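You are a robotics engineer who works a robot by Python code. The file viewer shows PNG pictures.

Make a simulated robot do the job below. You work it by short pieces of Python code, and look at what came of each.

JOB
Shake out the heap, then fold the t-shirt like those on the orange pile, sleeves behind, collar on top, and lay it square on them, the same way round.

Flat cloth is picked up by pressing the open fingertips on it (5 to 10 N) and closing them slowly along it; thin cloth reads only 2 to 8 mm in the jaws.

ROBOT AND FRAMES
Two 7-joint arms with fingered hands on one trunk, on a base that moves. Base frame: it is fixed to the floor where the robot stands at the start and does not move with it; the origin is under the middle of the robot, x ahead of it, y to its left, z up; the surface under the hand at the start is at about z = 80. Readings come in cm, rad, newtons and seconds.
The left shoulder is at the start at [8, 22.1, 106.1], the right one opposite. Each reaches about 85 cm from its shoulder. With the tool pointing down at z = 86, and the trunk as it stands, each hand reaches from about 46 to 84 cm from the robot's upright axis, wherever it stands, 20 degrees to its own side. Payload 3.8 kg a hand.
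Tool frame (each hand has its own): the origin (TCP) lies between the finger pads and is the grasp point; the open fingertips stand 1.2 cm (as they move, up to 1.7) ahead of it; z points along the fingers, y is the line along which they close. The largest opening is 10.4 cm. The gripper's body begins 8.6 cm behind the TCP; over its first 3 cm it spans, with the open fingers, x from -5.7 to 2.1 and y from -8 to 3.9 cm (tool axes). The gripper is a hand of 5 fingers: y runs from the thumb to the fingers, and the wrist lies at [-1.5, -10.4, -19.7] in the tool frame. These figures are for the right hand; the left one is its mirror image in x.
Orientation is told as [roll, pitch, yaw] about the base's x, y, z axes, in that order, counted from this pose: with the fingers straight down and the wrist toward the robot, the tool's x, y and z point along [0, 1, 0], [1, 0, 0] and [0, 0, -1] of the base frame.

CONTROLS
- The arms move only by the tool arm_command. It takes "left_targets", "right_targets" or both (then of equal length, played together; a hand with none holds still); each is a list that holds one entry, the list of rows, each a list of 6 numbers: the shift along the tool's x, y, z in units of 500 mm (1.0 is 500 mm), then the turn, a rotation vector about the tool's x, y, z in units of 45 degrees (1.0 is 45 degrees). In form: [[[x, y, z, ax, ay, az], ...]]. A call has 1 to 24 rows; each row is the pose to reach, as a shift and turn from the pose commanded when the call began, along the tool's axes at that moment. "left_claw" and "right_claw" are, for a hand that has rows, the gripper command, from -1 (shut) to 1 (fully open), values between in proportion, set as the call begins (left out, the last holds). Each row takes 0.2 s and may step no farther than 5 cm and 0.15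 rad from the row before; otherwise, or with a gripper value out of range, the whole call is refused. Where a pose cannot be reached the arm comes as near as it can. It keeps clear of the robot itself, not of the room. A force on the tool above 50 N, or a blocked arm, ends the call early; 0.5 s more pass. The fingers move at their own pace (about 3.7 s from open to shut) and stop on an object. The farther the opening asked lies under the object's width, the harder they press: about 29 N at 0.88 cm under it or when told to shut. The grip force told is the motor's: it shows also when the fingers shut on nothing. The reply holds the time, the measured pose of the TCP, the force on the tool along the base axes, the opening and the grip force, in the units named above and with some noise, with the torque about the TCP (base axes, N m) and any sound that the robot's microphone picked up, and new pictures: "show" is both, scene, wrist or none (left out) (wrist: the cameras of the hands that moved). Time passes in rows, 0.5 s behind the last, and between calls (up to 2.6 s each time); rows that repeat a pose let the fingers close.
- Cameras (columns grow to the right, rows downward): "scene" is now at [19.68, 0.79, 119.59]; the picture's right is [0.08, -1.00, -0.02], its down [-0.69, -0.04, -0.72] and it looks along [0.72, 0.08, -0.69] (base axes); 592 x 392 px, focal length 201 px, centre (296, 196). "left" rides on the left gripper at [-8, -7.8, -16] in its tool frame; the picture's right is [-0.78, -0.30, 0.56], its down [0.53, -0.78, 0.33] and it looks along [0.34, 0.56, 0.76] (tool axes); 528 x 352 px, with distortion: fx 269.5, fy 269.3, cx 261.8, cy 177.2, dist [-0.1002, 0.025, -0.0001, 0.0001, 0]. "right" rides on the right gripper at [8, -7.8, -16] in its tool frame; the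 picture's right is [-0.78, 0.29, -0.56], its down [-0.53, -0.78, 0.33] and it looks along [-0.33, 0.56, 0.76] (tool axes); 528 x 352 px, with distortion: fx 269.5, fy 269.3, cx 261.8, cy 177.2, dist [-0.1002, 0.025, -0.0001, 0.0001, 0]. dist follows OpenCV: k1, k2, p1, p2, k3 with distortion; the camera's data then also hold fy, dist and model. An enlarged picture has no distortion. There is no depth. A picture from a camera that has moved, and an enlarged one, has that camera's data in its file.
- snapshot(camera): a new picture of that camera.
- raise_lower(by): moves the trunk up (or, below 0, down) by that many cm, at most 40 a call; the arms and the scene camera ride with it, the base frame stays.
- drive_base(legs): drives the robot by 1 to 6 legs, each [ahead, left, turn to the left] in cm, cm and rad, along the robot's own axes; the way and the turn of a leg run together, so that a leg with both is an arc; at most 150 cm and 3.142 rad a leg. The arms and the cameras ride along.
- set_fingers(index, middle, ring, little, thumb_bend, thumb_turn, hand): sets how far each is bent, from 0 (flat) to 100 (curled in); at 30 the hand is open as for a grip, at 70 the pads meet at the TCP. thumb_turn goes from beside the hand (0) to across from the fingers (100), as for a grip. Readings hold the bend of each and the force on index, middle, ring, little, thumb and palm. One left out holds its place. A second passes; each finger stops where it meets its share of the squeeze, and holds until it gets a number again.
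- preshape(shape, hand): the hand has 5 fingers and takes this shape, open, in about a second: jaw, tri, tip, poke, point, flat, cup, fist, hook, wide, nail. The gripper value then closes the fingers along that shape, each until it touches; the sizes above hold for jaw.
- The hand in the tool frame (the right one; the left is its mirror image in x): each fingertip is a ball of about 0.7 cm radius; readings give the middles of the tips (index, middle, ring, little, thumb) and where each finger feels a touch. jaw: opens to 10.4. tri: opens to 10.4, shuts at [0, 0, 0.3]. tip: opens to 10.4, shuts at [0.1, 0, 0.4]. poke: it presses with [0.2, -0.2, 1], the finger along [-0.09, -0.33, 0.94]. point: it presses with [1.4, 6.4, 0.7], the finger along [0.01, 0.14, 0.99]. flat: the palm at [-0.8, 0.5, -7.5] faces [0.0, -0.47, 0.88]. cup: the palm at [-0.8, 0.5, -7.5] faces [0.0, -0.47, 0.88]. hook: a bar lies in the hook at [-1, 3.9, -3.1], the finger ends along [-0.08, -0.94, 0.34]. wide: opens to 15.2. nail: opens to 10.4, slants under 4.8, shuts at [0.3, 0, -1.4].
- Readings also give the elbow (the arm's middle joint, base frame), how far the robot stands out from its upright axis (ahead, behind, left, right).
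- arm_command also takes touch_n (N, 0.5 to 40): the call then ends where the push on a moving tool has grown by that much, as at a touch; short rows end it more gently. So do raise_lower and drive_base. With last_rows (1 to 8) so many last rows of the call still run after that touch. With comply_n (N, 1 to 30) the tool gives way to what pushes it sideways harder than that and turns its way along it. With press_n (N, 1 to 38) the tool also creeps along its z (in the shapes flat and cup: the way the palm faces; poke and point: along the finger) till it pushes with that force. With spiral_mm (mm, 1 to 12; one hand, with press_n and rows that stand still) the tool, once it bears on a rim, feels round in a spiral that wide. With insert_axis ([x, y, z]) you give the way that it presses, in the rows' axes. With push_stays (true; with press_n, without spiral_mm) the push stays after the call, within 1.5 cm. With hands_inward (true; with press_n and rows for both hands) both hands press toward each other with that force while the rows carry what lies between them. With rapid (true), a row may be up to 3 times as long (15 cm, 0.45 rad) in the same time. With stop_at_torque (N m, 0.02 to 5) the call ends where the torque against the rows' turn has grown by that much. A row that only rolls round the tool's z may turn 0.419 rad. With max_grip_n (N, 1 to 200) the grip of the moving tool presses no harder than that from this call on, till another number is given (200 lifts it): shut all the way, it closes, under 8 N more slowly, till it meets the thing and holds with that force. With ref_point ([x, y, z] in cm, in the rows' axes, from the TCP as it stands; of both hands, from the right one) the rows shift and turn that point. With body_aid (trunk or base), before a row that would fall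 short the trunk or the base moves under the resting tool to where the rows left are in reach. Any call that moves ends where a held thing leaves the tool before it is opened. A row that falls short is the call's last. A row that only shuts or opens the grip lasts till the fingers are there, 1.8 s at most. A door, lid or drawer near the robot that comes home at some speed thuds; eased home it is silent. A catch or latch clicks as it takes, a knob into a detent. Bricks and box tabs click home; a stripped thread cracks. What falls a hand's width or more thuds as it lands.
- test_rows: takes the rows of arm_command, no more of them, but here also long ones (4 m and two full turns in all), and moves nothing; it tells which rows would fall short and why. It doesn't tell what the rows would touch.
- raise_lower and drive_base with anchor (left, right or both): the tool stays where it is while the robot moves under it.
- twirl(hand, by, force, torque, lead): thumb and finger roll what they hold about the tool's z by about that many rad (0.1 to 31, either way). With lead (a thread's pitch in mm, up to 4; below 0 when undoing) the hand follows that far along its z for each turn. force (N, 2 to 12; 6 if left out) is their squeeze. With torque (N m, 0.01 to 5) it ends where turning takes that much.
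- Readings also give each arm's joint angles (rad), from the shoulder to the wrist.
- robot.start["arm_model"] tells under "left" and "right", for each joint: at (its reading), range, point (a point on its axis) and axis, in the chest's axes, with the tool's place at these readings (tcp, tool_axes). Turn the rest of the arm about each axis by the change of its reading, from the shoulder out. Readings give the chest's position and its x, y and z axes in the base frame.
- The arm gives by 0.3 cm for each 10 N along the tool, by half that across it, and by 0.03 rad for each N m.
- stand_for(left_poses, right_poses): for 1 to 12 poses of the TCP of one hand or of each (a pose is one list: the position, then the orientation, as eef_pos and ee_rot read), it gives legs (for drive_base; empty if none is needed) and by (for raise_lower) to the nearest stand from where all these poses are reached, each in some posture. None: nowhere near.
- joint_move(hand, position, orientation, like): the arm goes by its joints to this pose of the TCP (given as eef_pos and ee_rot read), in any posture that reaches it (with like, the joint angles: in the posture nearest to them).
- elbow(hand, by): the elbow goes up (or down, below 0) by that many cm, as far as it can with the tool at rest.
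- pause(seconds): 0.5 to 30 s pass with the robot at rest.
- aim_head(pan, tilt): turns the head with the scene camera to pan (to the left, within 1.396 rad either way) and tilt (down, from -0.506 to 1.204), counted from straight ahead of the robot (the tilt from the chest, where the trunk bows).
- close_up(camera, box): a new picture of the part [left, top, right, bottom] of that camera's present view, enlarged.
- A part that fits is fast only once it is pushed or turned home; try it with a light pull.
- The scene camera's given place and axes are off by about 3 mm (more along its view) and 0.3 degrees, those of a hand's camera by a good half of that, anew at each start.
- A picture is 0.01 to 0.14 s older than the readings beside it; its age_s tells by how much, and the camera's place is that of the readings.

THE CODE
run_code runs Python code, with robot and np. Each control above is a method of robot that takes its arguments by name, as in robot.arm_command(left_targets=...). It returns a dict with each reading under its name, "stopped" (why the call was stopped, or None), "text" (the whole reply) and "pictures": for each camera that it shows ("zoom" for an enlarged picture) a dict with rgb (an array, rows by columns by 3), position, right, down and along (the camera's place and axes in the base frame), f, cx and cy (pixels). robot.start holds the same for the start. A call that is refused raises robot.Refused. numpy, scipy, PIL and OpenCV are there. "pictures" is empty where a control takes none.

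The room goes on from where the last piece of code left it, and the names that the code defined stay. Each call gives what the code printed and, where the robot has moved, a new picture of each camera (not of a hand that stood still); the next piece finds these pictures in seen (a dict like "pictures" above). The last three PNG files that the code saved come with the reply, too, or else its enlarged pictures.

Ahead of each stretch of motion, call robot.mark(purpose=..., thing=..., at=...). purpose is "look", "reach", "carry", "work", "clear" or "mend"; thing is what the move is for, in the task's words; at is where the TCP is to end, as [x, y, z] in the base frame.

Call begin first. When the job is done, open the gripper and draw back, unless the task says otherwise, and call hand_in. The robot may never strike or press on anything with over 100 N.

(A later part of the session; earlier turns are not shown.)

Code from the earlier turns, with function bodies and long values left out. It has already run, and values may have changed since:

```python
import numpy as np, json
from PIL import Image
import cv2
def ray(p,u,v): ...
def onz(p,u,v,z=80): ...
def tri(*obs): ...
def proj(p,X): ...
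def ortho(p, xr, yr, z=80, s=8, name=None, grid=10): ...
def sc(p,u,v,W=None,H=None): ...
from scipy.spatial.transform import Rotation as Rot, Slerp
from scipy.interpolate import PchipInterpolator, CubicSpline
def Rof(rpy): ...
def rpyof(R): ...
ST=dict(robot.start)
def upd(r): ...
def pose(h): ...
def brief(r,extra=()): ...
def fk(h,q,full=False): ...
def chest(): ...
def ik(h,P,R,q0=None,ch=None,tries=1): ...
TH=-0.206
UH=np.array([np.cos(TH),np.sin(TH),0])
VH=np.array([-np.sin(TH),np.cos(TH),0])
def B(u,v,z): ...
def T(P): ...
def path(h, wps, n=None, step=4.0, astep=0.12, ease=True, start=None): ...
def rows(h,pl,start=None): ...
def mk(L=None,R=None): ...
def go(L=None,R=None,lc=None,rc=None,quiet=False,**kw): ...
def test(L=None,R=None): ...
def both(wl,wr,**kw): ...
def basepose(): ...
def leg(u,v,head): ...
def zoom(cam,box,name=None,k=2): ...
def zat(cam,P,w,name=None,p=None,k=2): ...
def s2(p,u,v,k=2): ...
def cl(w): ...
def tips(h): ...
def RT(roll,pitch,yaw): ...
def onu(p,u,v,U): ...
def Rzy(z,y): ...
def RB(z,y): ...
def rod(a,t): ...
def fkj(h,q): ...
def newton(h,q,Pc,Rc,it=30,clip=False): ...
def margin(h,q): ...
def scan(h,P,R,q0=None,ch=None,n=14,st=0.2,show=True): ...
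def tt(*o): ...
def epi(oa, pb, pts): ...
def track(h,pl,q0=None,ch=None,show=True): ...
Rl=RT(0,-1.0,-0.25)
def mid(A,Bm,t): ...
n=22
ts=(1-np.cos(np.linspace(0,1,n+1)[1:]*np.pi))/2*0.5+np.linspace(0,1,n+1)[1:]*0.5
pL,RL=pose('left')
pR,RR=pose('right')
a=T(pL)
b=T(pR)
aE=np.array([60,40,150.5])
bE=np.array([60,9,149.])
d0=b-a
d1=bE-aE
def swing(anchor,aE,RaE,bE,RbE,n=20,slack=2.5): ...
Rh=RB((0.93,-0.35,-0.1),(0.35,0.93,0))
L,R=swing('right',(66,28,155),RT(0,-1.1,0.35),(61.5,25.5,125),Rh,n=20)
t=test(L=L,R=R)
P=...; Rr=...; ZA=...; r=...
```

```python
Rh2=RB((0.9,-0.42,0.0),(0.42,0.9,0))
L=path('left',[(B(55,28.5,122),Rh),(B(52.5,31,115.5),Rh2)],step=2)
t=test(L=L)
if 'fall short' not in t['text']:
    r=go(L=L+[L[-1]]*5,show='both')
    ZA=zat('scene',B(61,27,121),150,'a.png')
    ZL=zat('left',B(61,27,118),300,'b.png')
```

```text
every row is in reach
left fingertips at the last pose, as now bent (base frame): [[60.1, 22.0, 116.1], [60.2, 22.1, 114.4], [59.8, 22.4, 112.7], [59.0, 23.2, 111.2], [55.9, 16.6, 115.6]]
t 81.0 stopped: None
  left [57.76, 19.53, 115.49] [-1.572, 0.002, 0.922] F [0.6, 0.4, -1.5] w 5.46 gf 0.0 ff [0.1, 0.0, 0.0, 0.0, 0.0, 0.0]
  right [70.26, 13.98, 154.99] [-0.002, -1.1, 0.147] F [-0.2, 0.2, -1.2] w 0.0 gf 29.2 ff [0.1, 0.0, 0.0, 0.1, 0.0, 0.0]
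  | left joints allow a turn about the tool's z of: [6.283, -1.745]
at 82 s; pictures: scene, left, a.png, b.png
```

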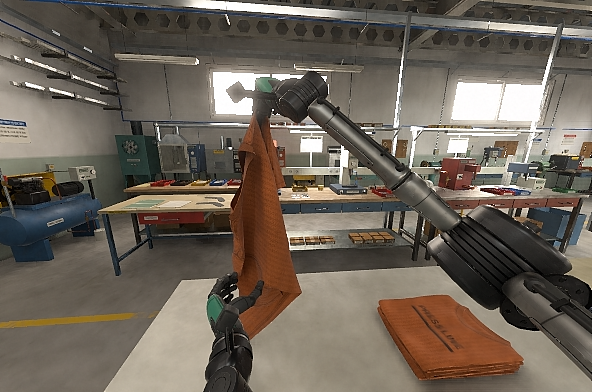

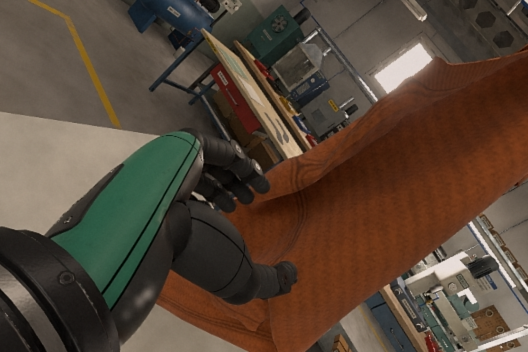

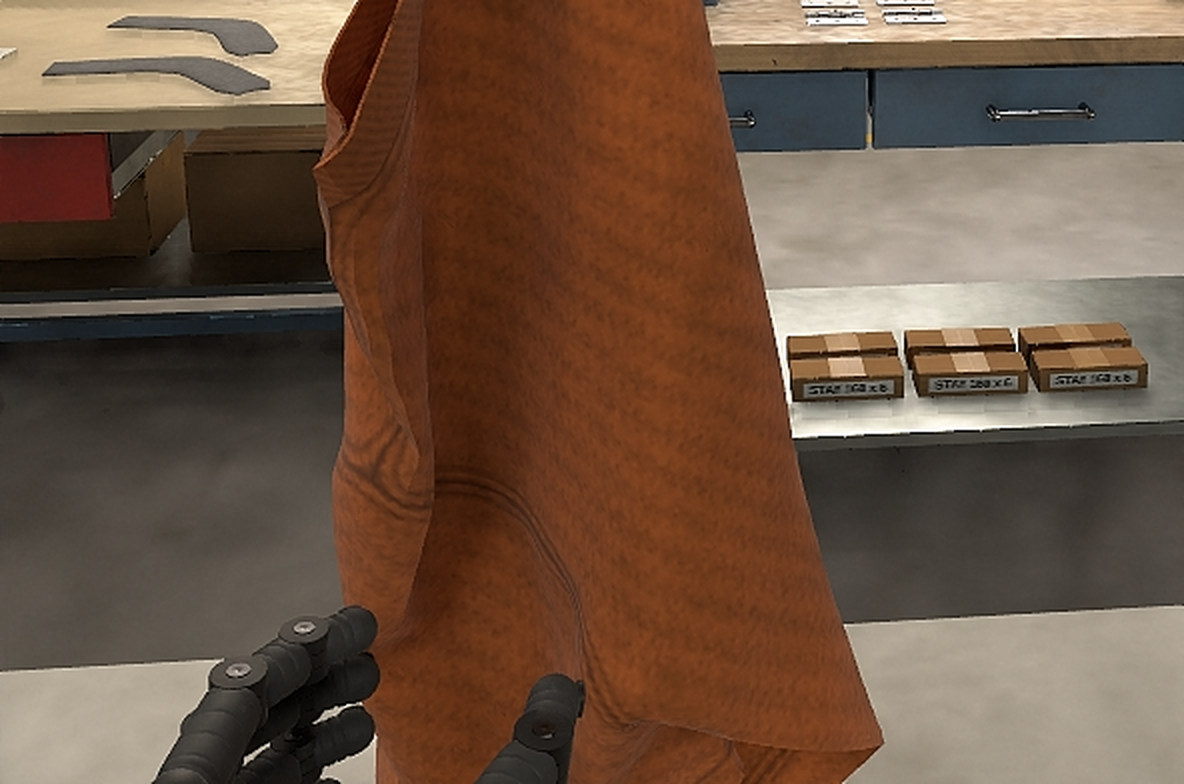

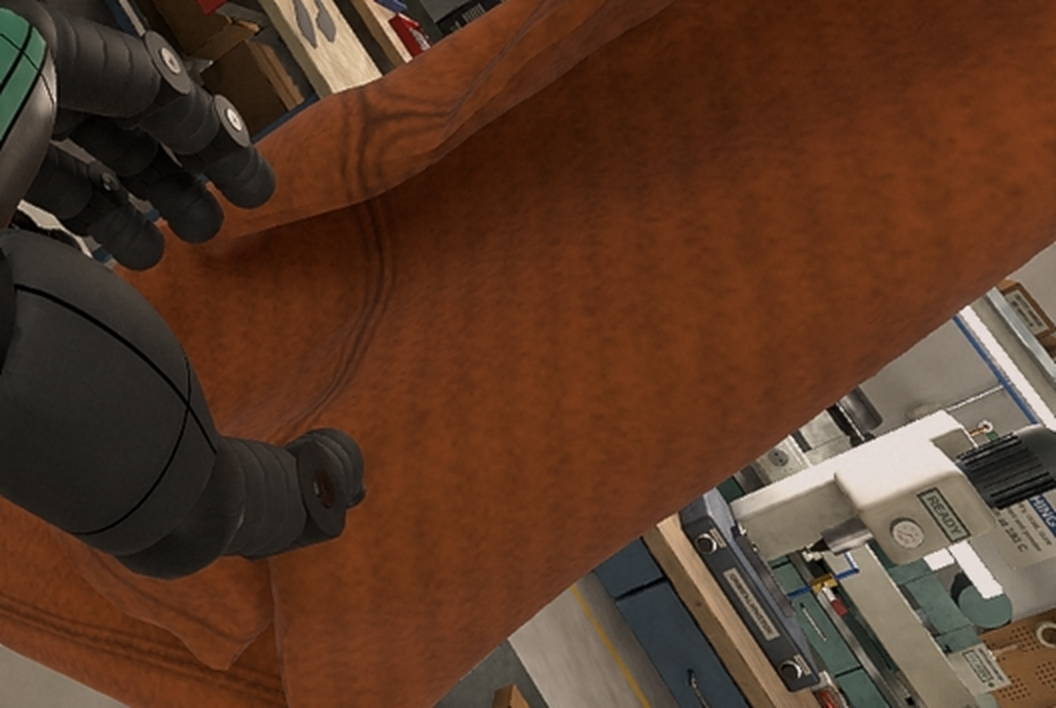

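```python
print('junction',tt(s2(ZA,372,484),s2(ZL,366,125)))
print('edge',tt(s2(ZA,430,516),s2(ZL,358,200)))
print('armpit',tt(s2(ZA,628,722),s2(ZL,270,560)))
print('bump',tt(s2(ZA,417,468),s2(ZL,450,115)))
print('neck',tt(s2(ZA,315,170),(r['pictures']['left'],436,57)))
print('back armhole',epi(s2(ZA,500,490),ZL,[(380,215),(380,280),(355,350),(310,410)]))
print([T(x).round(1).tolist() for x in tips('left')])
print('idx',tt(s2(ZA,352,630),s2(ZL,245,178)),'thumb',tt(s2(ZA,555,700),s2(ZL,330,462)))
```

```text
junction ([61.2, 34.6, 117.9], [0.15, 0.15])
edge ([61.5, 32.8, 116.4], [0.15, 0.15])
armpit ([55.8, 25.9, 111.4], [0.55, 0.55])
bump ([57.3, 32.8, 120.6], [0.23, 0.23])
neck ([55.4, 34.7, 131.3], [0.14, 0.14])
back armhole (np.float64(0.02), array([ 65.5,  31.1, 115. ]), array([380., 249.]))
[[54.4, 33.8, 116.1], [54.4, 33.9, 114.4], [54.0, 34.1, 112.7], [53.0, 34.8, 111.2], [51.3, 27.7, 115.5]]
idx ([56.8, 34.6, 115.3], [0.15, 0.15]) thumb ([52.0, 27.9, 115.6], [0.19, 0.19])
at 82 s; pictures: none, as the robot has not moved
```

```python
Rh3=RB((0.97,-0.2,-0.05),(0.2,0.97,0))
L=path('left',[(B(56,34.3,118.2),Rh3),(B(61.7,34.4,118.6),Rh3)],step=1.7)
t=test(L=L)
if 'fall short' not in t['text']:
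    r=go(L=L,lc=cl(5.0),show='both')
    ZA=zat('scene',B(61,34,119),110,'a.png')
    ZL=zoom('left',[170,140,380,280],'b.png')
```

```text
every row is in reach
left fingertips at the last pose, as now bent (base frame): [[69.1, 24.1, 119.2], [69.1, 24.2, 117.5], [68.6, 24.4, 115.9], [67.6, 25.1, 114.4], [66.3, 17.8, 118.7]]
t 84.7 stopped: None
  left [67.44, 21.13, 118.58] [-1.522, 0.004, 1.161] F [0.9, 0.6, -1.5] w 5.06 gf 0.1 ff [0.1, 0.0, 0.0, 0.0, 0.0, 0.0]
  right [70.27, 13.98, 154.99] [-0.002, -1.1, 0.147] F [0.0, 0.2, -1.2] w 0.0 gf 28.9 ff [0.0, 0.0, 0.0, 0.0, 0.0, 0.0]
  | left joints allow a turn about the tool's z of: [6.283, -1.571]
at 85 s; pictures: scene, left, a.png, b.png
```

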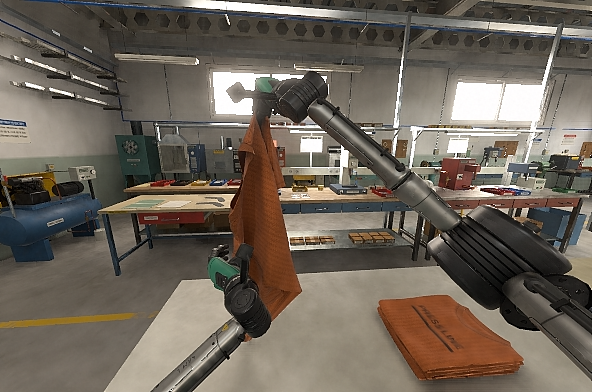

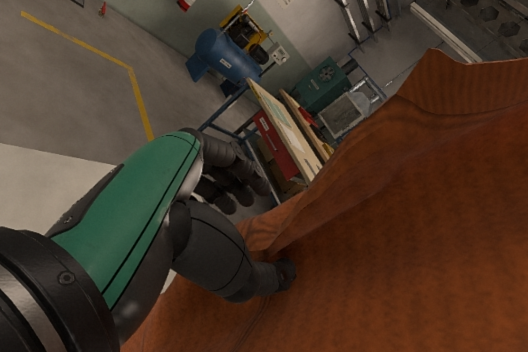

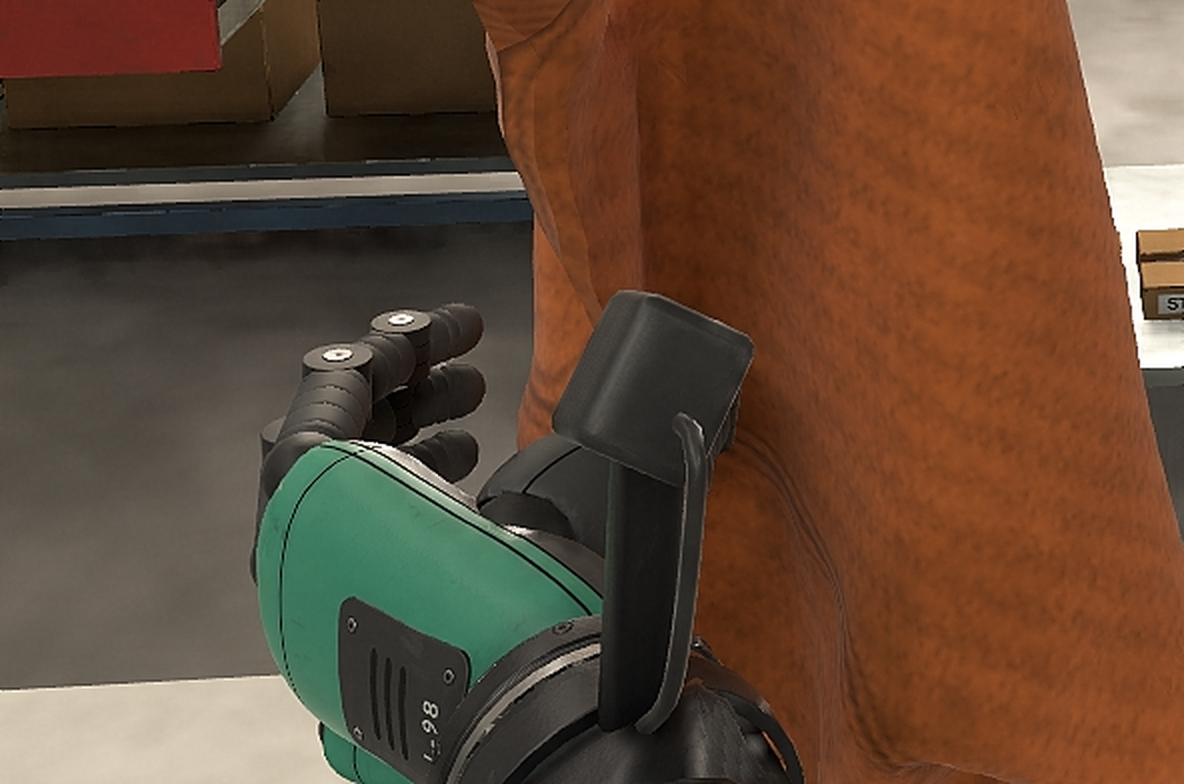

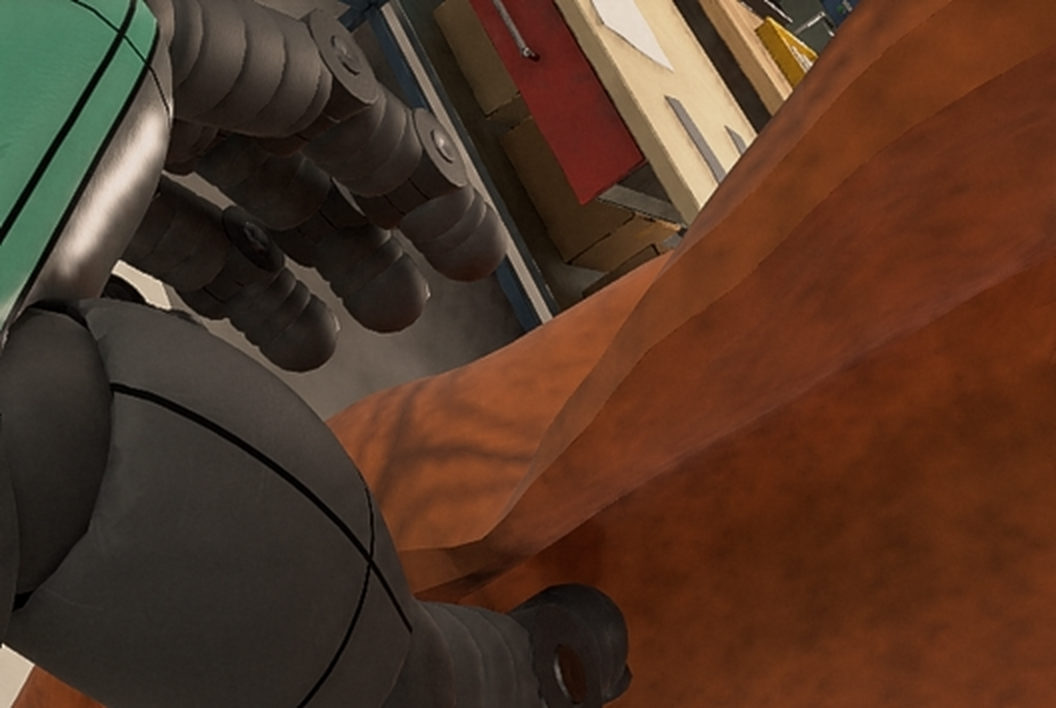

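```python
P,Rr=pose('left')
r=go(L=[(P,Rr)]*7,lc=-1,quiet=True);print(r['left_grip_width'],r['left_grip_force'])
robot.mark(purpose='work',thing='t-shirt: spread it by the shoulders',at=B(60,44,151).tolist())
L,R=swing('right',(60,5.9,151),RT(0,-1.0,0.25),(60,44.1,151),RT(0,-1.0,-0.25),n=20,slack=3)
t=test(L=L,R=R)
if 'fall short' not in t['text']:
    r=go(L=L+[L[-1]]*3,R=R+[R[-1]]*3,show='both')
    ZA=zat('scene',B(60,25,120),420,'a.png')
```

```text
0.0 28.7
every row is in reach
left fingertips at the last pose, as now bent (base frame): [[67.8, 30.1, 151.2], [68.6, 31.5, 151.0], [68.9, 33.3, 151.1], [68.7, 35.1, 152.0], [67.6, 31.0, 150.2]]
right fingertips at the last pose, as now bent (base frame): [[60.4, -5.8, 151.1], [60.5, -7.6, 150.9], [60.1, -9.3, 151.0], [59.2, -10.9, 151.8], [59.8, -6.6, 150.3]]
t 93.9 stopped: None
  left [67.64, 30.82, 151.09] [0.01, -1.0, -0.459] F [0.6, -1.2, -1.7] w 0.0 gf 29.2 ff [0.1, 0.0, 0.0, 0.0, 0.0, 0.0]
  right [59.95, -6.57, 151.03] [-0.007, -1.0, 0.056] F [0.2, 1.2, -0.7] w 0.0 gf 29.1 ff [0.0, 0.0, 0.0, 0.0, 0.1, 0.1]
  | left joints allow a turn about the tool's z of: [2.094, -2.793]
  | right joints allow a turn about the tool's z of: [2.793, -1.92]
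at 94 s; pictures: scene, right, left, a.png
```

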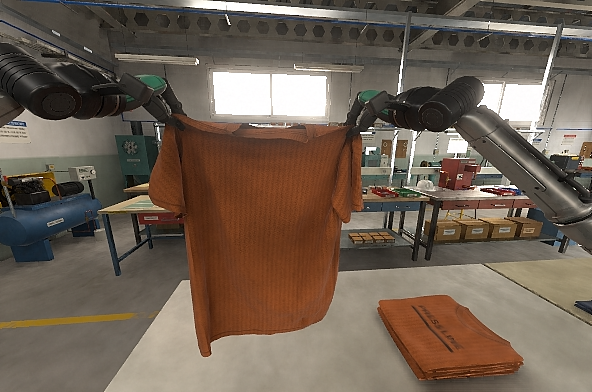

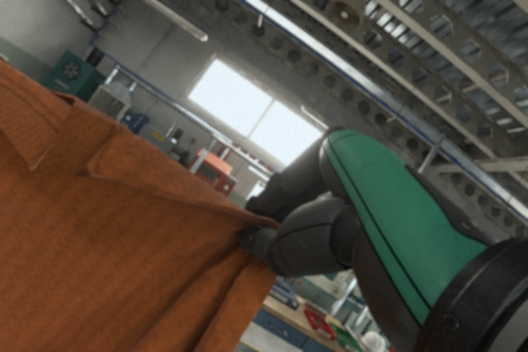

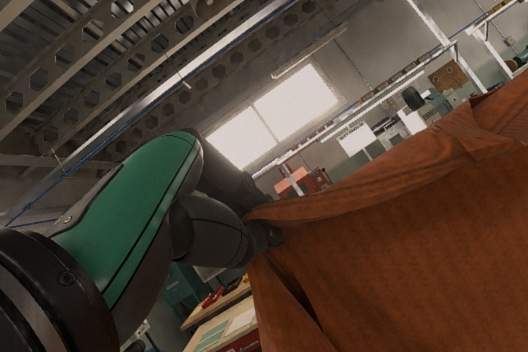

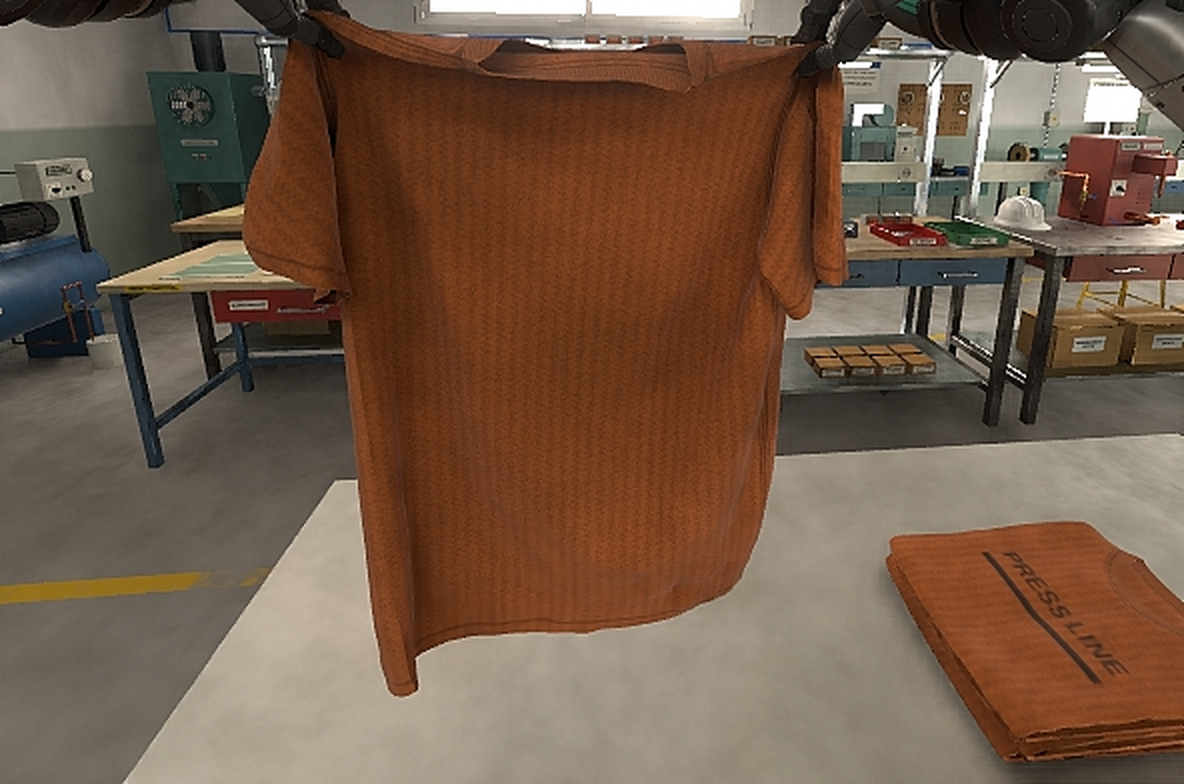

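```python
robot.mark(purpose='work',thing='t-shirt: shake it out',at=B(60,25,151).tolist())
seq=[(60,154,-.9),(65,159,-.95),(61,149,-.7),(56,150,-.65),(64,159,-.9),(61,149,-.7),(56,150,-.65),(64,159,-.9),(61,150,-.7),(58,150,-.65),(59,151,-.65),(59,151,-.65)]
L=[(B(u,43.8,z),RT(0,p,-0.2)) for u,z,p in seq];R=[(B(u,6.2,z),RT(0,p,0.2)) for u,z,p in seq]
t=test(L=L,R=R)
if 'fall short' not in t['text']:
    r=go(L=L+[L[-1]]*8,R=R+[R[-1]]*8,rapid=True,show='both')
    ZA=zat('scene',B(60,25,120),420,'a.png')
```

```text
every row is in reach
left fingertips at the last pose, as now bent (base frame): [[67.1, 30.0, 150.9], [67.5, 31.5, 150.8], [67.8, 33.4, 151.0], [67.9, 35.0, 152.1], [66.4, 30.9, 150.3]]
right fingertips at the last pose, as now bent (base frame): [[59.6, -5.3, 150.9], [59.4, -7.1, 150.7], [58.9, -8.8, 151.0], [58.4, -10.3, 152.0], [58.7, -6.0, 150.4]]
t 98.6 stopped: None
  left [66.77, 30.81, 150.99] [-0.005, -0.653, -0.405] F [0.9, -1.2, -1.2] w 0.0 gf 28.7 ff [0.0, 0.0, 0.0, 0.0, 0.1, 0.0]
  right [59.05, -6.01, 151.04] [-0.003, -0.649, -0.007] F [0.0, 0.8, -0.7] w 0.0 gf 29.1 ff [0.0, 0.1, 0.0, 0.0, 0.1, 0.1]
  | left joints allow a turn about the tool's z of: [1.396, -1.92]
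  | right joints allow a turn about the tool's z of: [1.92, -1.396]
at 99 s; pictures: scene, right, left, a.png
```

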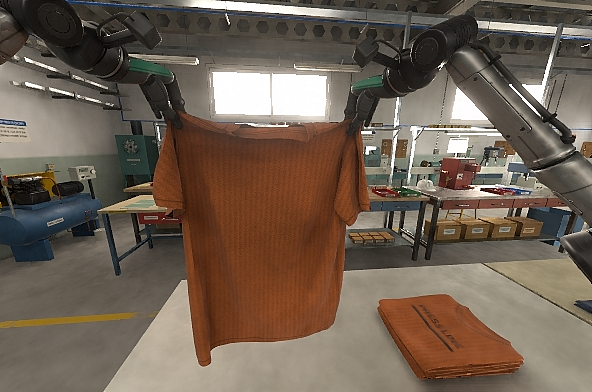

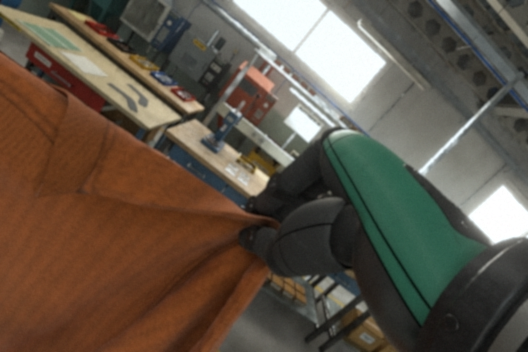

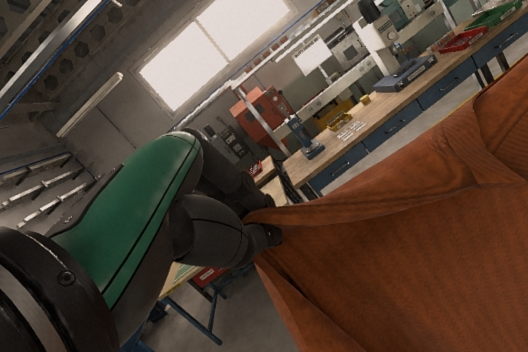

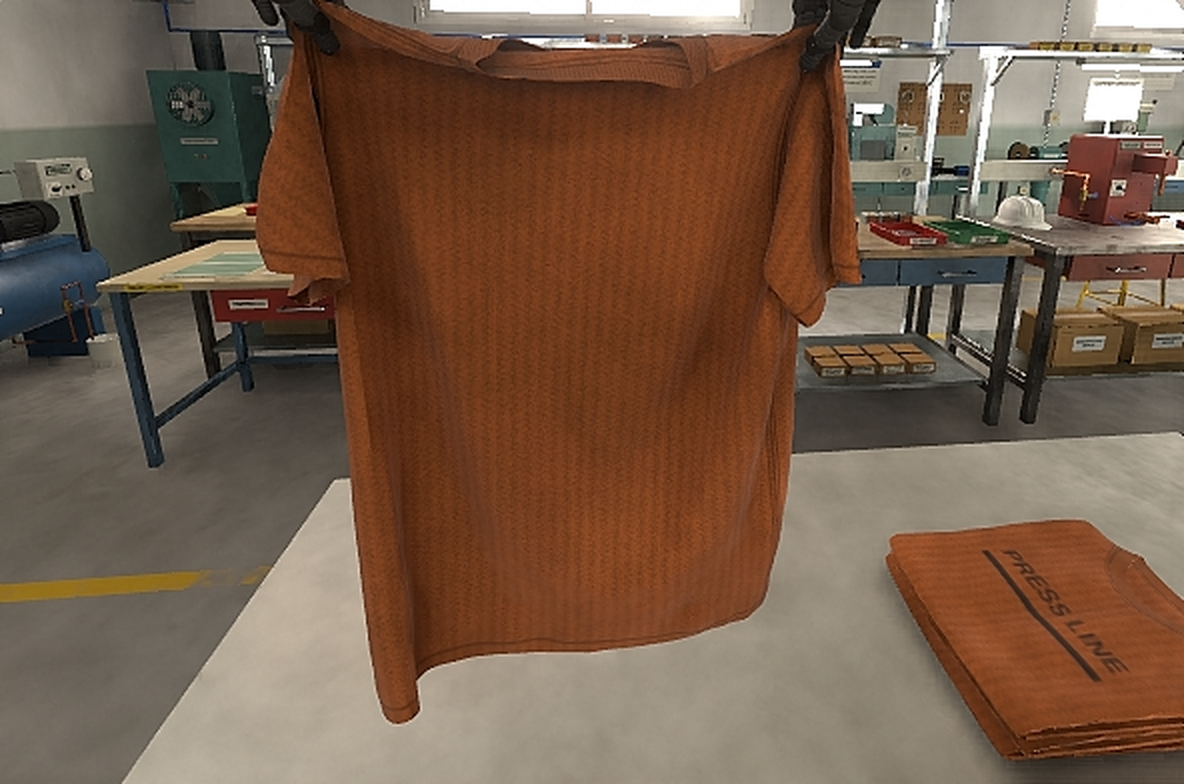

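```python
def chest_at(u0,v0,psi,h):
    f=h/20;al=3.94+(-2.13-3.94)*f;z=107.05+20.85*f;pt=0.247+(0.0325-0.247)*f
    Rz=Rot.from_euler('z',TH+psi).as_matrix()
    return B(u0,v0,z)+Rz@np.array([al,0,0]),Rz@Rot.from_euler('y',pt).as_matrix()
print(chest_at(0,25,0,20),chest())
QN=np.array([1.6,0.7,-0.9,1.8,1.0,-1.3,0.8])
def best(h,P,R,ch,q0=QN):
    o=scan(h,P,R,q0=q0,ch=ch,n=7,st=0.3,show=False)
    if not o:return -9,None
    ms=[margin(h,q) for q,_ in o];i=int(np.argmax(ms));return round(ms[i],2),o[i][0]
uc=59
for psi in (0.6,0.8,1.0):
  for u0 in (0,-4):
    print('psi',psi,'u0',u0)
    for h,rel,z,pt in [(20,0,144,-.6),(20,8,144,-.6),(20,15,144,-.6),(20,40,112,-.3),(20,48,108,-.3),(5,8,110,-.3),(5,15,110,-.3),(5,35,82.5,0),(5,42,82.5,0),(0,42,82.5,0)]:
        ch=chest_at(u0,0,psi,h)
        print('  ',h,rel,z,best('left',B(uc-18.8,rel,z),RT(0,pt*0.5,1.25),ch)[0],best('right',B(uc+18.8,rel,z),RT(0,pt,1.25),ch)[0],end=' |')
    print()
```

```text
(array([  3.02868772,  24.90710643, 127.9       ]), array([[ 0.97834001,  0.20454612,  0.03180725],
       [-0.2044381 ,  0.97885693, -0.00664658],
       [-0.03249428,  0.        ,  0.99947192]])) (array([  2.89,  24.72, 127.76]), array([[ 0.9784,  0.2044,  0.032 ],
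       [-0.2042,  0.9789, -0.0067],
       [-0.0326,  0.    ,  0.9995]]))
psi 0.6 u0 0
   20 0 144 -9 -9 |   20 8 144 -0.14 -9 |   20 15 144 0.07 -9 |   20 40 112 0.48 -9 |   20 48 108 0.53 -9 |   5 8 110 0.07 0.8 |   5 15 110 0.23 0.7 |   5 35 82.5 0.49 -9 |   5 42 82.5 0.57 -9 |   0 42 82.5 0.49 -9 |
psi 0.6 u0 -4
   20 0 144 -9 -9 |   20 8 144 -9 -9 |   20 15 144 -0.09 -9 |   20 40 112 0.53 -9 |   20 48 108 0.58 -9 |   5 8 110 -0.02 -9 |   5 15 110 0.17 -9 |   5 35 82.5 0.54 -9 |   5 42 82.5 0.56 -9 |   0 42 82.5 0.54 -9 |
psi 0.8 u0 0
   20 0 144 -9 0.33 |   20 8 144 -0.47 0.37 |   20 15 144 -0.09 -9 |   20 40 112 0.52 -9 |   20 48 108 0.64 -9 |   5 8 110 -0.11 0.83 |   5 15 110 0.08 0.9 |   5 35 82.5 0.49 -9 |   5 42 82.5 0.58 -9 |   0 42 82.5 0.6 -9 |
psi 0.8 u0 -4
   20 0 144 -9 -9 |   20 8 144 -9 -9 |   20 15 144 -9 -9 |   20 40 112 0.44 -9 |   20 48 108 0.51 -9 |   5 8 110 -0.24 0.72 |   5 15 110 -0.03 0.62 |   5 35 82.5 0.43 -9 |   5 42 82.5 0.53 -9 |   0 42 82.5 0.53 -9 |
psi 1.0 u0 0
   20 0 144 -9 0.53 |   20 8 144 -9 0.67 |   20 15 144 -0.33 0.7 |   20 40 112 0.32 -9 |   20 48 108 0.36 -9 |   5 8 110 -0.28 0.81 |   5 15 110 -0.11 0.86 |   5 35 82.5 0.3 -9 |   5 42 82.5 0.37 -9 |   0 42 82.5 0.4 -9 |
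psi 1.0 u0 -4
   20 0 144 -9 -9 |   20 8 144 -9 -9 |   20 15 144 -9 -9 |   20 40 112 0.15 -9 |   20 48 108 0.13 -9 |   5 8 110 -0.46 0.72 |   5 15 110 -0.26 0.82 |   5 35 82.5 0.15 -9 |   5 42 82.5 0.2 -9 |   0 42 82.5 0.25 -9 |
at 99 s; pictures: none, as the robot has not moved
```

```python
uc=56.5
for psi in (0.7,0.9):
  for u0 in (3,0):
    print('psi',psi,'u0',u0)
    for h,rel,z,pt in [(20,10,144,-.8),(20,16,144,-.8),(20,40,115,-.6),(20,46,110,-.6),(10,12,144,-.8),(10,42,110,-.5),(10,12,110,-.5),(10,36,82.5,-.2),(10,42,82.5,-.2),(0,42,82.5,-.2)]:
        ch=chest_at(u0,0,psi,h)
        print('  ',h,rel,z,best('left',B(uc-18.8,rel,z),RT(0,pt*0.4,1.0),ch)[0],best('right',B(uc+18.8,rel,z),RT(0,pt,0.9),ch)[0],end=' |')
    print()
```

```text
psi 0.7 u0 3
   20 10 144 0.19 1.07 |   20 16 144 0.23 1.14 |   20 40 115 0.56 0.67 |   20 46 110 0.64 -9 |   10 12 144 0.03 0.95 |   10 42 110 0.53 0.72 |   10 12 110 0.26 0.81 |   10 36 82.5 0.58 0.16 |   10 42 82.5 0.64 -9 |   0 42 82.5 0.46 0.49 |
psi 0.7 u0 0
   20 10 144 0.14 1.21 |   20 16 144 0.27 1.18 |   20 40 115 0.58 -9 |   20 46 110 0.67 -9 |   10 12 144 0.0 0.93 |   10 42 110 0.57 0.32 |   10 12 110 0.22 0.96 |   10 36 82.5 0.62 -9 |   10 42 82.5 0.65 -9 |   0 42 82.5 0.57 -9 |
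psi 0.9 u0 3
   20 10 144 0.12 0.92 |   20 16 144 0.24 0.96 |   20 40 115 0.62 1.07 |   20 46 110 0.7 0.66 |   10 12 144 -0.02 0.84 |   10 42 110 0.68 1.1 |   10 12 110 0.12 0.67 |   10 36 82.5 0.6 0.87 |   10 42 82.5 0.71 0.31 |   0 42 82.5 0.61 0.98 |
psi 0.9 u0 0
   20 10 144 0.02 1.05 |   20 16 144 0.15 1.1 |   20 40 115 0.64 0.89 |   20 46 110 0.7 0.16 |   10 12 144 -0.27 0.86 |   10 42 110 0.66 0.92 |   10 12 110 0.06 0.81 |   10 36 82.5 0.57 0.6 |   10 42 82.5 0.67 -9 |   0 42 82.5 0.64 0.77 |
at 99 s; pictures: none, as the robot has not moved
```

```python
robot.mark(purpose='carry',thing='t-shirt: to where it is laid out',at=B(56.5,-6,149).tolist())
lg=leg(2,-18,TH+0.9);print(lg)
r=upd(robot.drive_base(legs=[lg]));brief(r,('robot x','stands'))
print(T([*basepose()[:2],0]),basepose()[2]-TH,T(ST['left_eef_pos']),T(ST['right_eef_pos']))
def pair(cs,n):
    # cs: list of (uc,v,z,angle,half,RL,RR); first = present
    s=np.linspace(0,1,len(cs));x=np.linspace(0,1,n+1)[1:];ts=(1-np.cos(x*np.pi))/4+x/2
    V=PchipInterpolator(s,np.array([c[:5] for c in cs],float))(ts)
    RL=Slerp(s,Rot.from_matrix([c[5] for c in cs]))(np.clip(ts,0,1)).as_matrix();RR=Slerp(s,Rot.from_matrix([c[6] for c in cs]))(np.clip(ts,0,1)).as_matrix()
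    L=[];R=[]
    for (u,v,z,a,hf),rl,rr in zip(V,RL,RR):
        d=np.array([-np.sin(a),np.cos(a),0])*hf
        L.append((B(*(np.array([u,v,z])+d)),rl));R.append((B(*(np.array([u,v,z])-d)),rr))
    return L,R
def now():
    pl,Rl=pose('left');pr,Rr=pose('right');a=T(pl);b=T(pr);c=(a+b)/2;d=(a-b)/2
    return (*c,np.arctan2(-d[0],d[1]),np.hypot(d[0],d[1]),Rl,Rr)
print(now()[:5])
L,R=pair([now(),(56.5,-6,149,np.pi/2,18.7,RT(0,-0.4,0.95),RT(0,-0.8,0.95))],18)
t=test(L=L,R=R)
```

```text
[-17.508578860583356, -40.96843154741942, 0.898]
t 102.4 stopped: None
  left [31.7, 34.5, 150.9] [-0.005, -0.653, 0.49] F [1.5, 0.3, -1.1] w 0.0 gf 29.1 ff [0.0, 0.1, 0.0, 0.1, 0.0, 0.1]
  right [55.54, 5.45, 150.99] [-0.004, -0.647, 0.887] F [-0.9, 0.6, -0.6] w 0.0 gf 28.8 ff [0.1, 0.0, 0.0, 0.1, 0.0, 0.1]
  | robot x, y, heading: [-1.79, -18.06, 0.691]
  | stands out: [62.0, 35.0, 48.0, 47.0]
[  1.94194901 -18.04429367   0.        ] 0.8969999999999999 [ 23.97292351  40.25467598 150.9       ] [ 53.25093743  16.6952617  150.99      ]
(np.float64(38.61193046750998), np.float64(28.47496884233895), np.float64(150.945), np.float64(0.8932086058940225), np.float64(18.789944784378687))
every row is in reach
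left fingertips at the last pose, as now bent (base frame): [[36.6, -14.0, 148.8], [35.3, -12.8, 148.7], [33.8, -11.8, 149.1], [32.6, -10.9, 150.3], [35.4, -14.1, 148.6]]
right fingertips at the last pose, as now bent (base frame): [[72.4, -20.5, 148.9], [73.5, -21.9, 148.7], [74.2, -23.5, 148.9], [74.7, -25.1, 149.9], [72.2, -21.6, 148.3]]
at 103 s; pictures: scene, right, left
```

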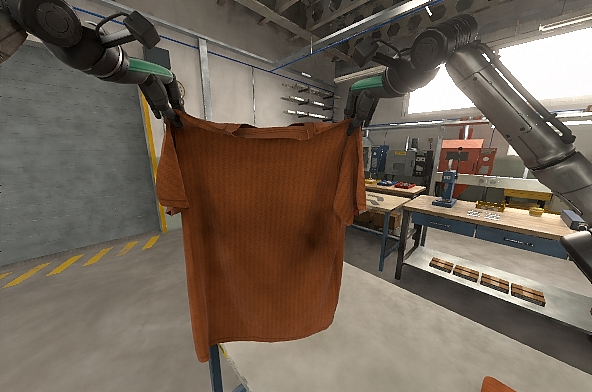

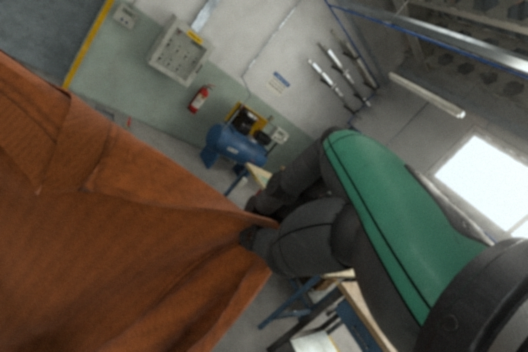

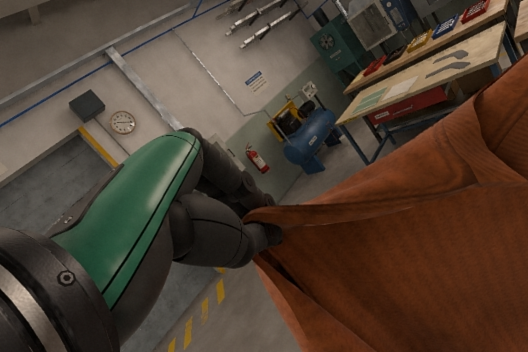

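```python
r=upd(robot.aim_head(pan=-0.45,tilt=0.7))
r=go(L=L+[L[-1]]*3,R=R+[R[-1]]*3,show='scene')
S6=r['pictures']['scene']
print(r['left_joint angles'],r['right_joint angles'])
ZA=zat('scene',B(56,-6,90),280,'a.png')
```

```text
t 110.4 stopped: None
  left [35.78, -13.57, 148.94] [-0.002, -0.401, 0.747] F [1.3, 0.2, -1.0] w 0.0 gf 28.3 ff [0.0, 0.1, 0.0, 0.1, 0.0, 0.1]
  right [72.33, -21.23, 148.99] [0.002, -0.804, 0.74] F [-1.0, 0.3, -0.7] w 0.0 gf 29.2 ff [0.0, 0.1, 0.1, 0.1, 0.0, 0.1]
  | left joints allow a turn about the tool's z of: [2.094, 0.0]
  | right joints allow a turn about the tool's z of: [2.269, -0.873]
[2.731, -0.286, -1.449, 1.063, 1.581, -1.745, 1.384] [1.58, 1.236, -0.609, 1.361, 1.367, -1.03, -0.051]
at 111 s; pictures: scene, right, left, a.png
```

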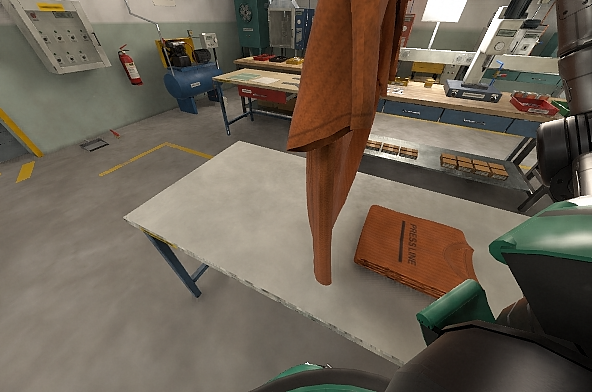

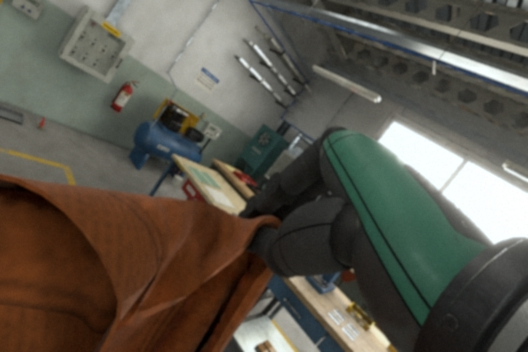

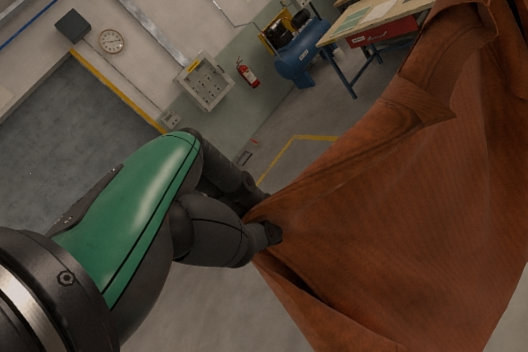

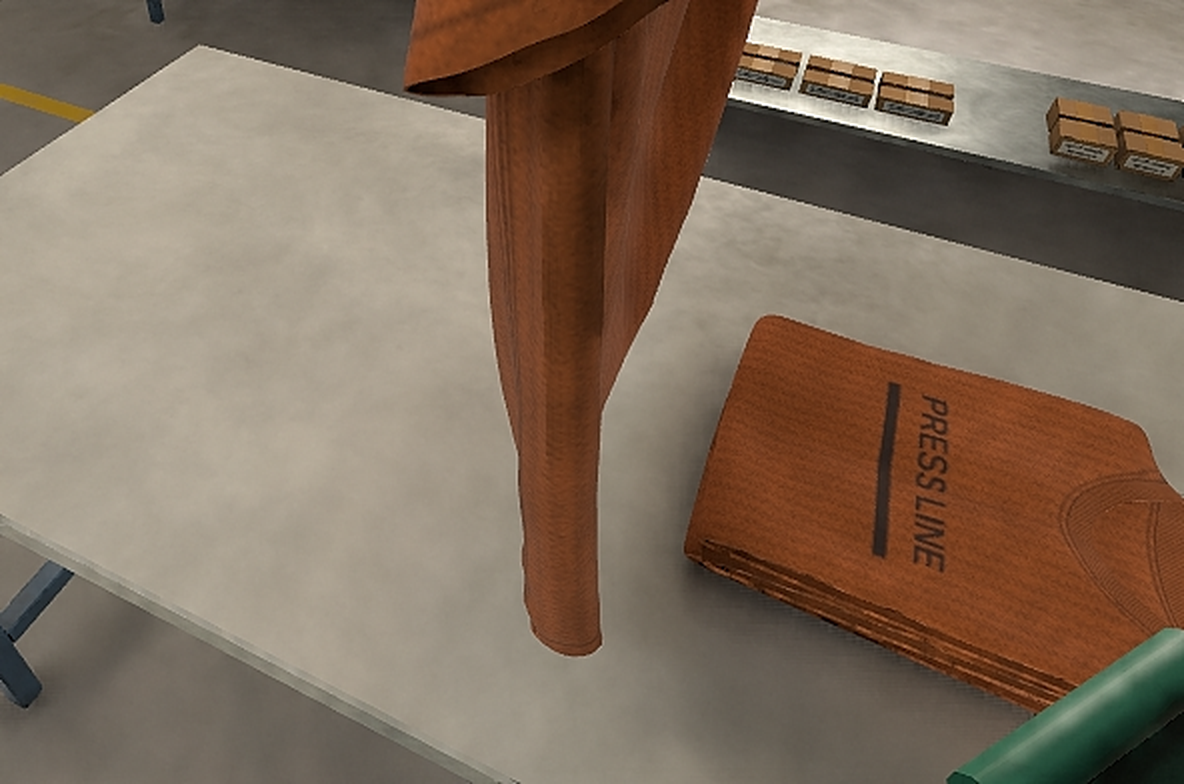

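```python
print(onu(*s2(ZA,575,655),37),onu(*s2(ZA,575,655),40))
robot.mark(purpose='work',thing='t-shirt: lay it out face down',at=B(56.5,61,82.5).tolist())
H=np.pi/2
L,R=pair([now(),(56.5,-4,143.5,H,18.7,RT(0,-0.4,0.97),RT(0,-0.78,0.95)),(56.5,5,136,H,18.7,RT(0,-0.35,1.0),RT(0,-0.7,0.95)),(56.5,15.5,126,H,18.7,RT(0,-0.3,1.05),RT(0,-0.62,0.95)),(56.5,26,116,H,18.7,RT(0,-0.25,1.1),RT(0,-0.55,0.95))],16)
t=test(L=L,R=R)
if 'fall short' not in t['text']:
    r=go(L=L,R=R,show='scene')
    ZA=zat('scene',B(56,10,90),300,'a.png')
```

```text
[ 37.         -11.22044868  86.6834981 ] [ 40.         -10.98768312  80.48225932]
every row is in reach
left fingertips at the last pose, as now bent (base frame): [[43.2, 17.8, 115.7], [41.7, 18.7, 115.7], [40.1, 19.5, 116.1], [38.9, 20.3, 117.3], [41.9, 17.3, 115.6]]
right fingertips at the last pose, as now bent (base frame): [[78.9, 10.9, 115.7], [79.9, 9.4, 115.5], [80.7, 7.9, 115.9], [81.4, 6.5, 117.0], [78.6, 9.8, 115.3]]
t 115.1 stopped: None
  left [42.28, 17.72, 116.04] [-0.002, -0.251, 0.892] F [1.2, 0.4, -0.6] w 0.0 gf 28.9 ff [0.0, 0.0, 0.0, 0.0, 0.0, 0.0]
  right [78.88, 10.1, 115.84] [-0.002, -0.553, 0.747] F [-0.7, 0.2, -0.7] w 0.0 gf 28.5 ff [0.0, 0.1, 0.0, 0.0, 0.1, 0.0]
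  | left joints allow a turn about the tool's z of: [2.618, -1.571]
  | right joints allow a turn about the tool's z of: [1.047, 0.0]
at 115 s; pictures: scene, right, left, a.png
```

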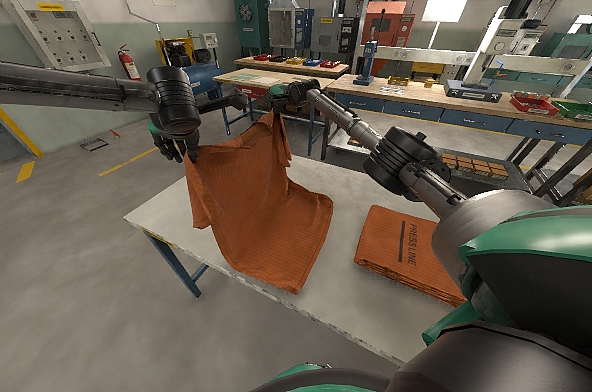

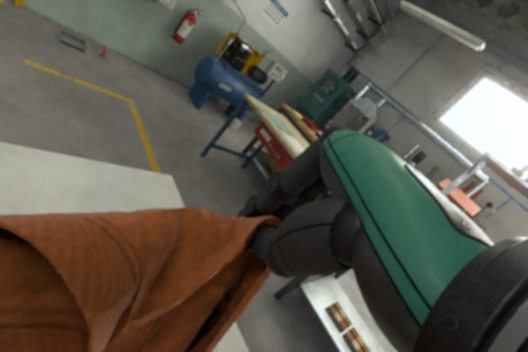

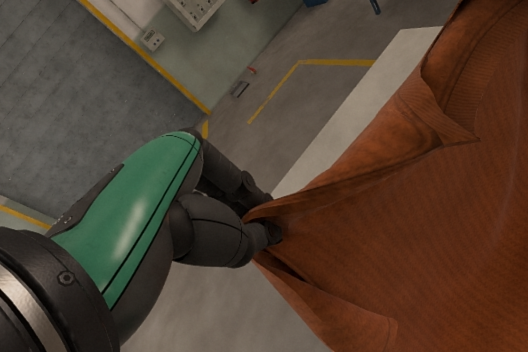

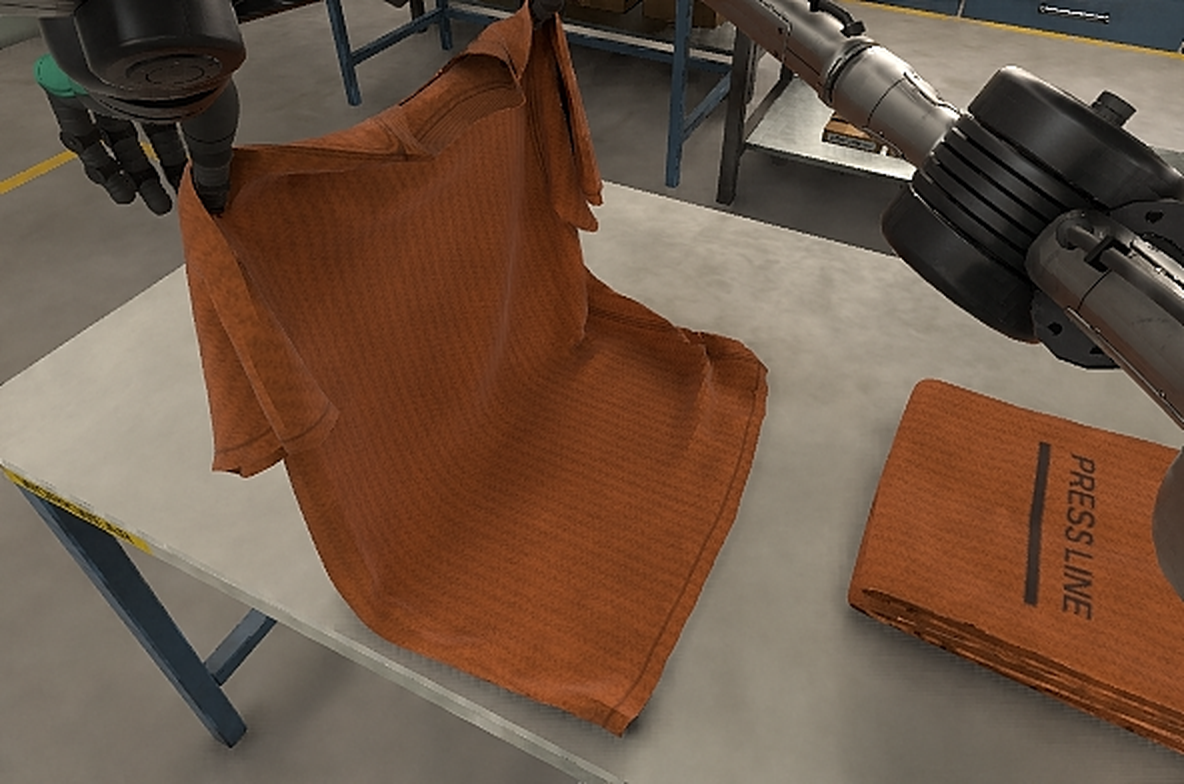

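```python
ZT=80.7
def orthoT(ps,ur,vr,z=81,s=10,name=None,grid=10,marks=()):
    if not isinstance(ps,list):ps=[ps]
    us=np.arange(ur[1],ur[0],-1/s); vs=np.arange(vr[1],vr[0],-1/s)
    V,U=np.meshgrid(vs,us)
    P=U.reshape(-1,1)*UH+V.reshape(-1,1)*VH+[0,0,z]
    im=np.zeros(U.shape+(3,),np.uint8)
    for p in ps:
        uv=proj(p,P).astype(np.float32);uv[((P-p['position'])@p['along'])<=0]=-5
        h,w=p['rgb'].shape[:2];m=((uv[:,0]>1)&(uv[:,0]<w-2)&(uv[:,1]>1)&(uv[:,1]<h-2)).reshape(U.shape)
        o=cv2.remap(p['rgb'],uv[:,0].reshape(U.shape),uv[:,1].reshape(U.shape),cv2.INTER_CUBIC);im[m]=o[m]
    ov=im.copy()
    gu=range(int(np.ceil(ur[0]/grid)*grid),int(ur[1])+1,grid);gv=range(int(np.ceil(vr[0]/grid)*grid),int(vr[1])+1,grid)
    for x in gu: r_=int((ur[1]-x)*s);cv2.line(ov,(0,r_),(im.shape[1],r_),(0,255,255),1)
    for y in gv: c=int((vr[1]-y)*s);cv2.line(ov,(c,0),(c,im.shape[0]),(0,255,255),1)
    im=cv2.addWeighted(im,0.75,ov,0.25,0)
    for x in gu: cv2.putText(im,str(x),(2,int((ur[1]-x)*s)-2),0,0.45,(255,255,0),1)
    for y in gv: cv2.putText(im,str(y),(int((vr[1]-y)*s)+2,12),0,0.45,(255,255,0),1)
    for (u,v) in marks: cv2.circle(im,(int((vr[1]-v)*s),int((ur[1]-u)*s)),3,(0,255,0),-1)
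    if name: Image.fromarray(im).save(name)
    return im
orthoT(ZA,(25,95),(-25,45),name='a.png')
r=upd(robot.drive_base(legs=[leg(1.5,15,TH+0.9)],anchor='both'));brief(r,('robot x','stands'))
print(T([*basepose()[:2],0]),basepose()[2]-TH,T(ST['left_eef_pos']),T(ST['right_eef_pos']))
print(r['left_joint angles'],r['right_joint angles'])
ZB=zat('scene',B(72,3,81),130,'b.png')
```

```text
t 124.1 stopped: None
  left [42.46, 17.89, 116.11] [0.001, -0.243, 0.894] F [1.2, 0.1, -0.7] w 0.0 gf 29.6 ff [0.0, 0.0, 0.1, 0.0, 0.0, 0.0]
  right [79.07, 10.1, 115.85] [0.0, -0.548, 0.742] F [-0.6, -0.3, -0.4] w 0.0 gf 29.0 ff [0.0, 0.0, 0.0, 0.0, 0.0, 0.1]
  | robot x, y, heading: [4.51, 14.33, 0.69]
  | stands out: [57.0, 33.0, 34.0, 58.0]
[ 1.48349886 14.94952277  0.        ] 0.8959999999999999 [ 37.90293509  26.19677865 116.11      ] [ 75.33230148  26.0599166  115.85      ]
[2.182, -0.408, -1.669, 1.583, 1.361, -1.742, 2.136] [0.871, 1.674, -0.902, 1.681, 1.696, -0.309, -0.068]
at 124 s; pictures: scene, a.png, b.png
```

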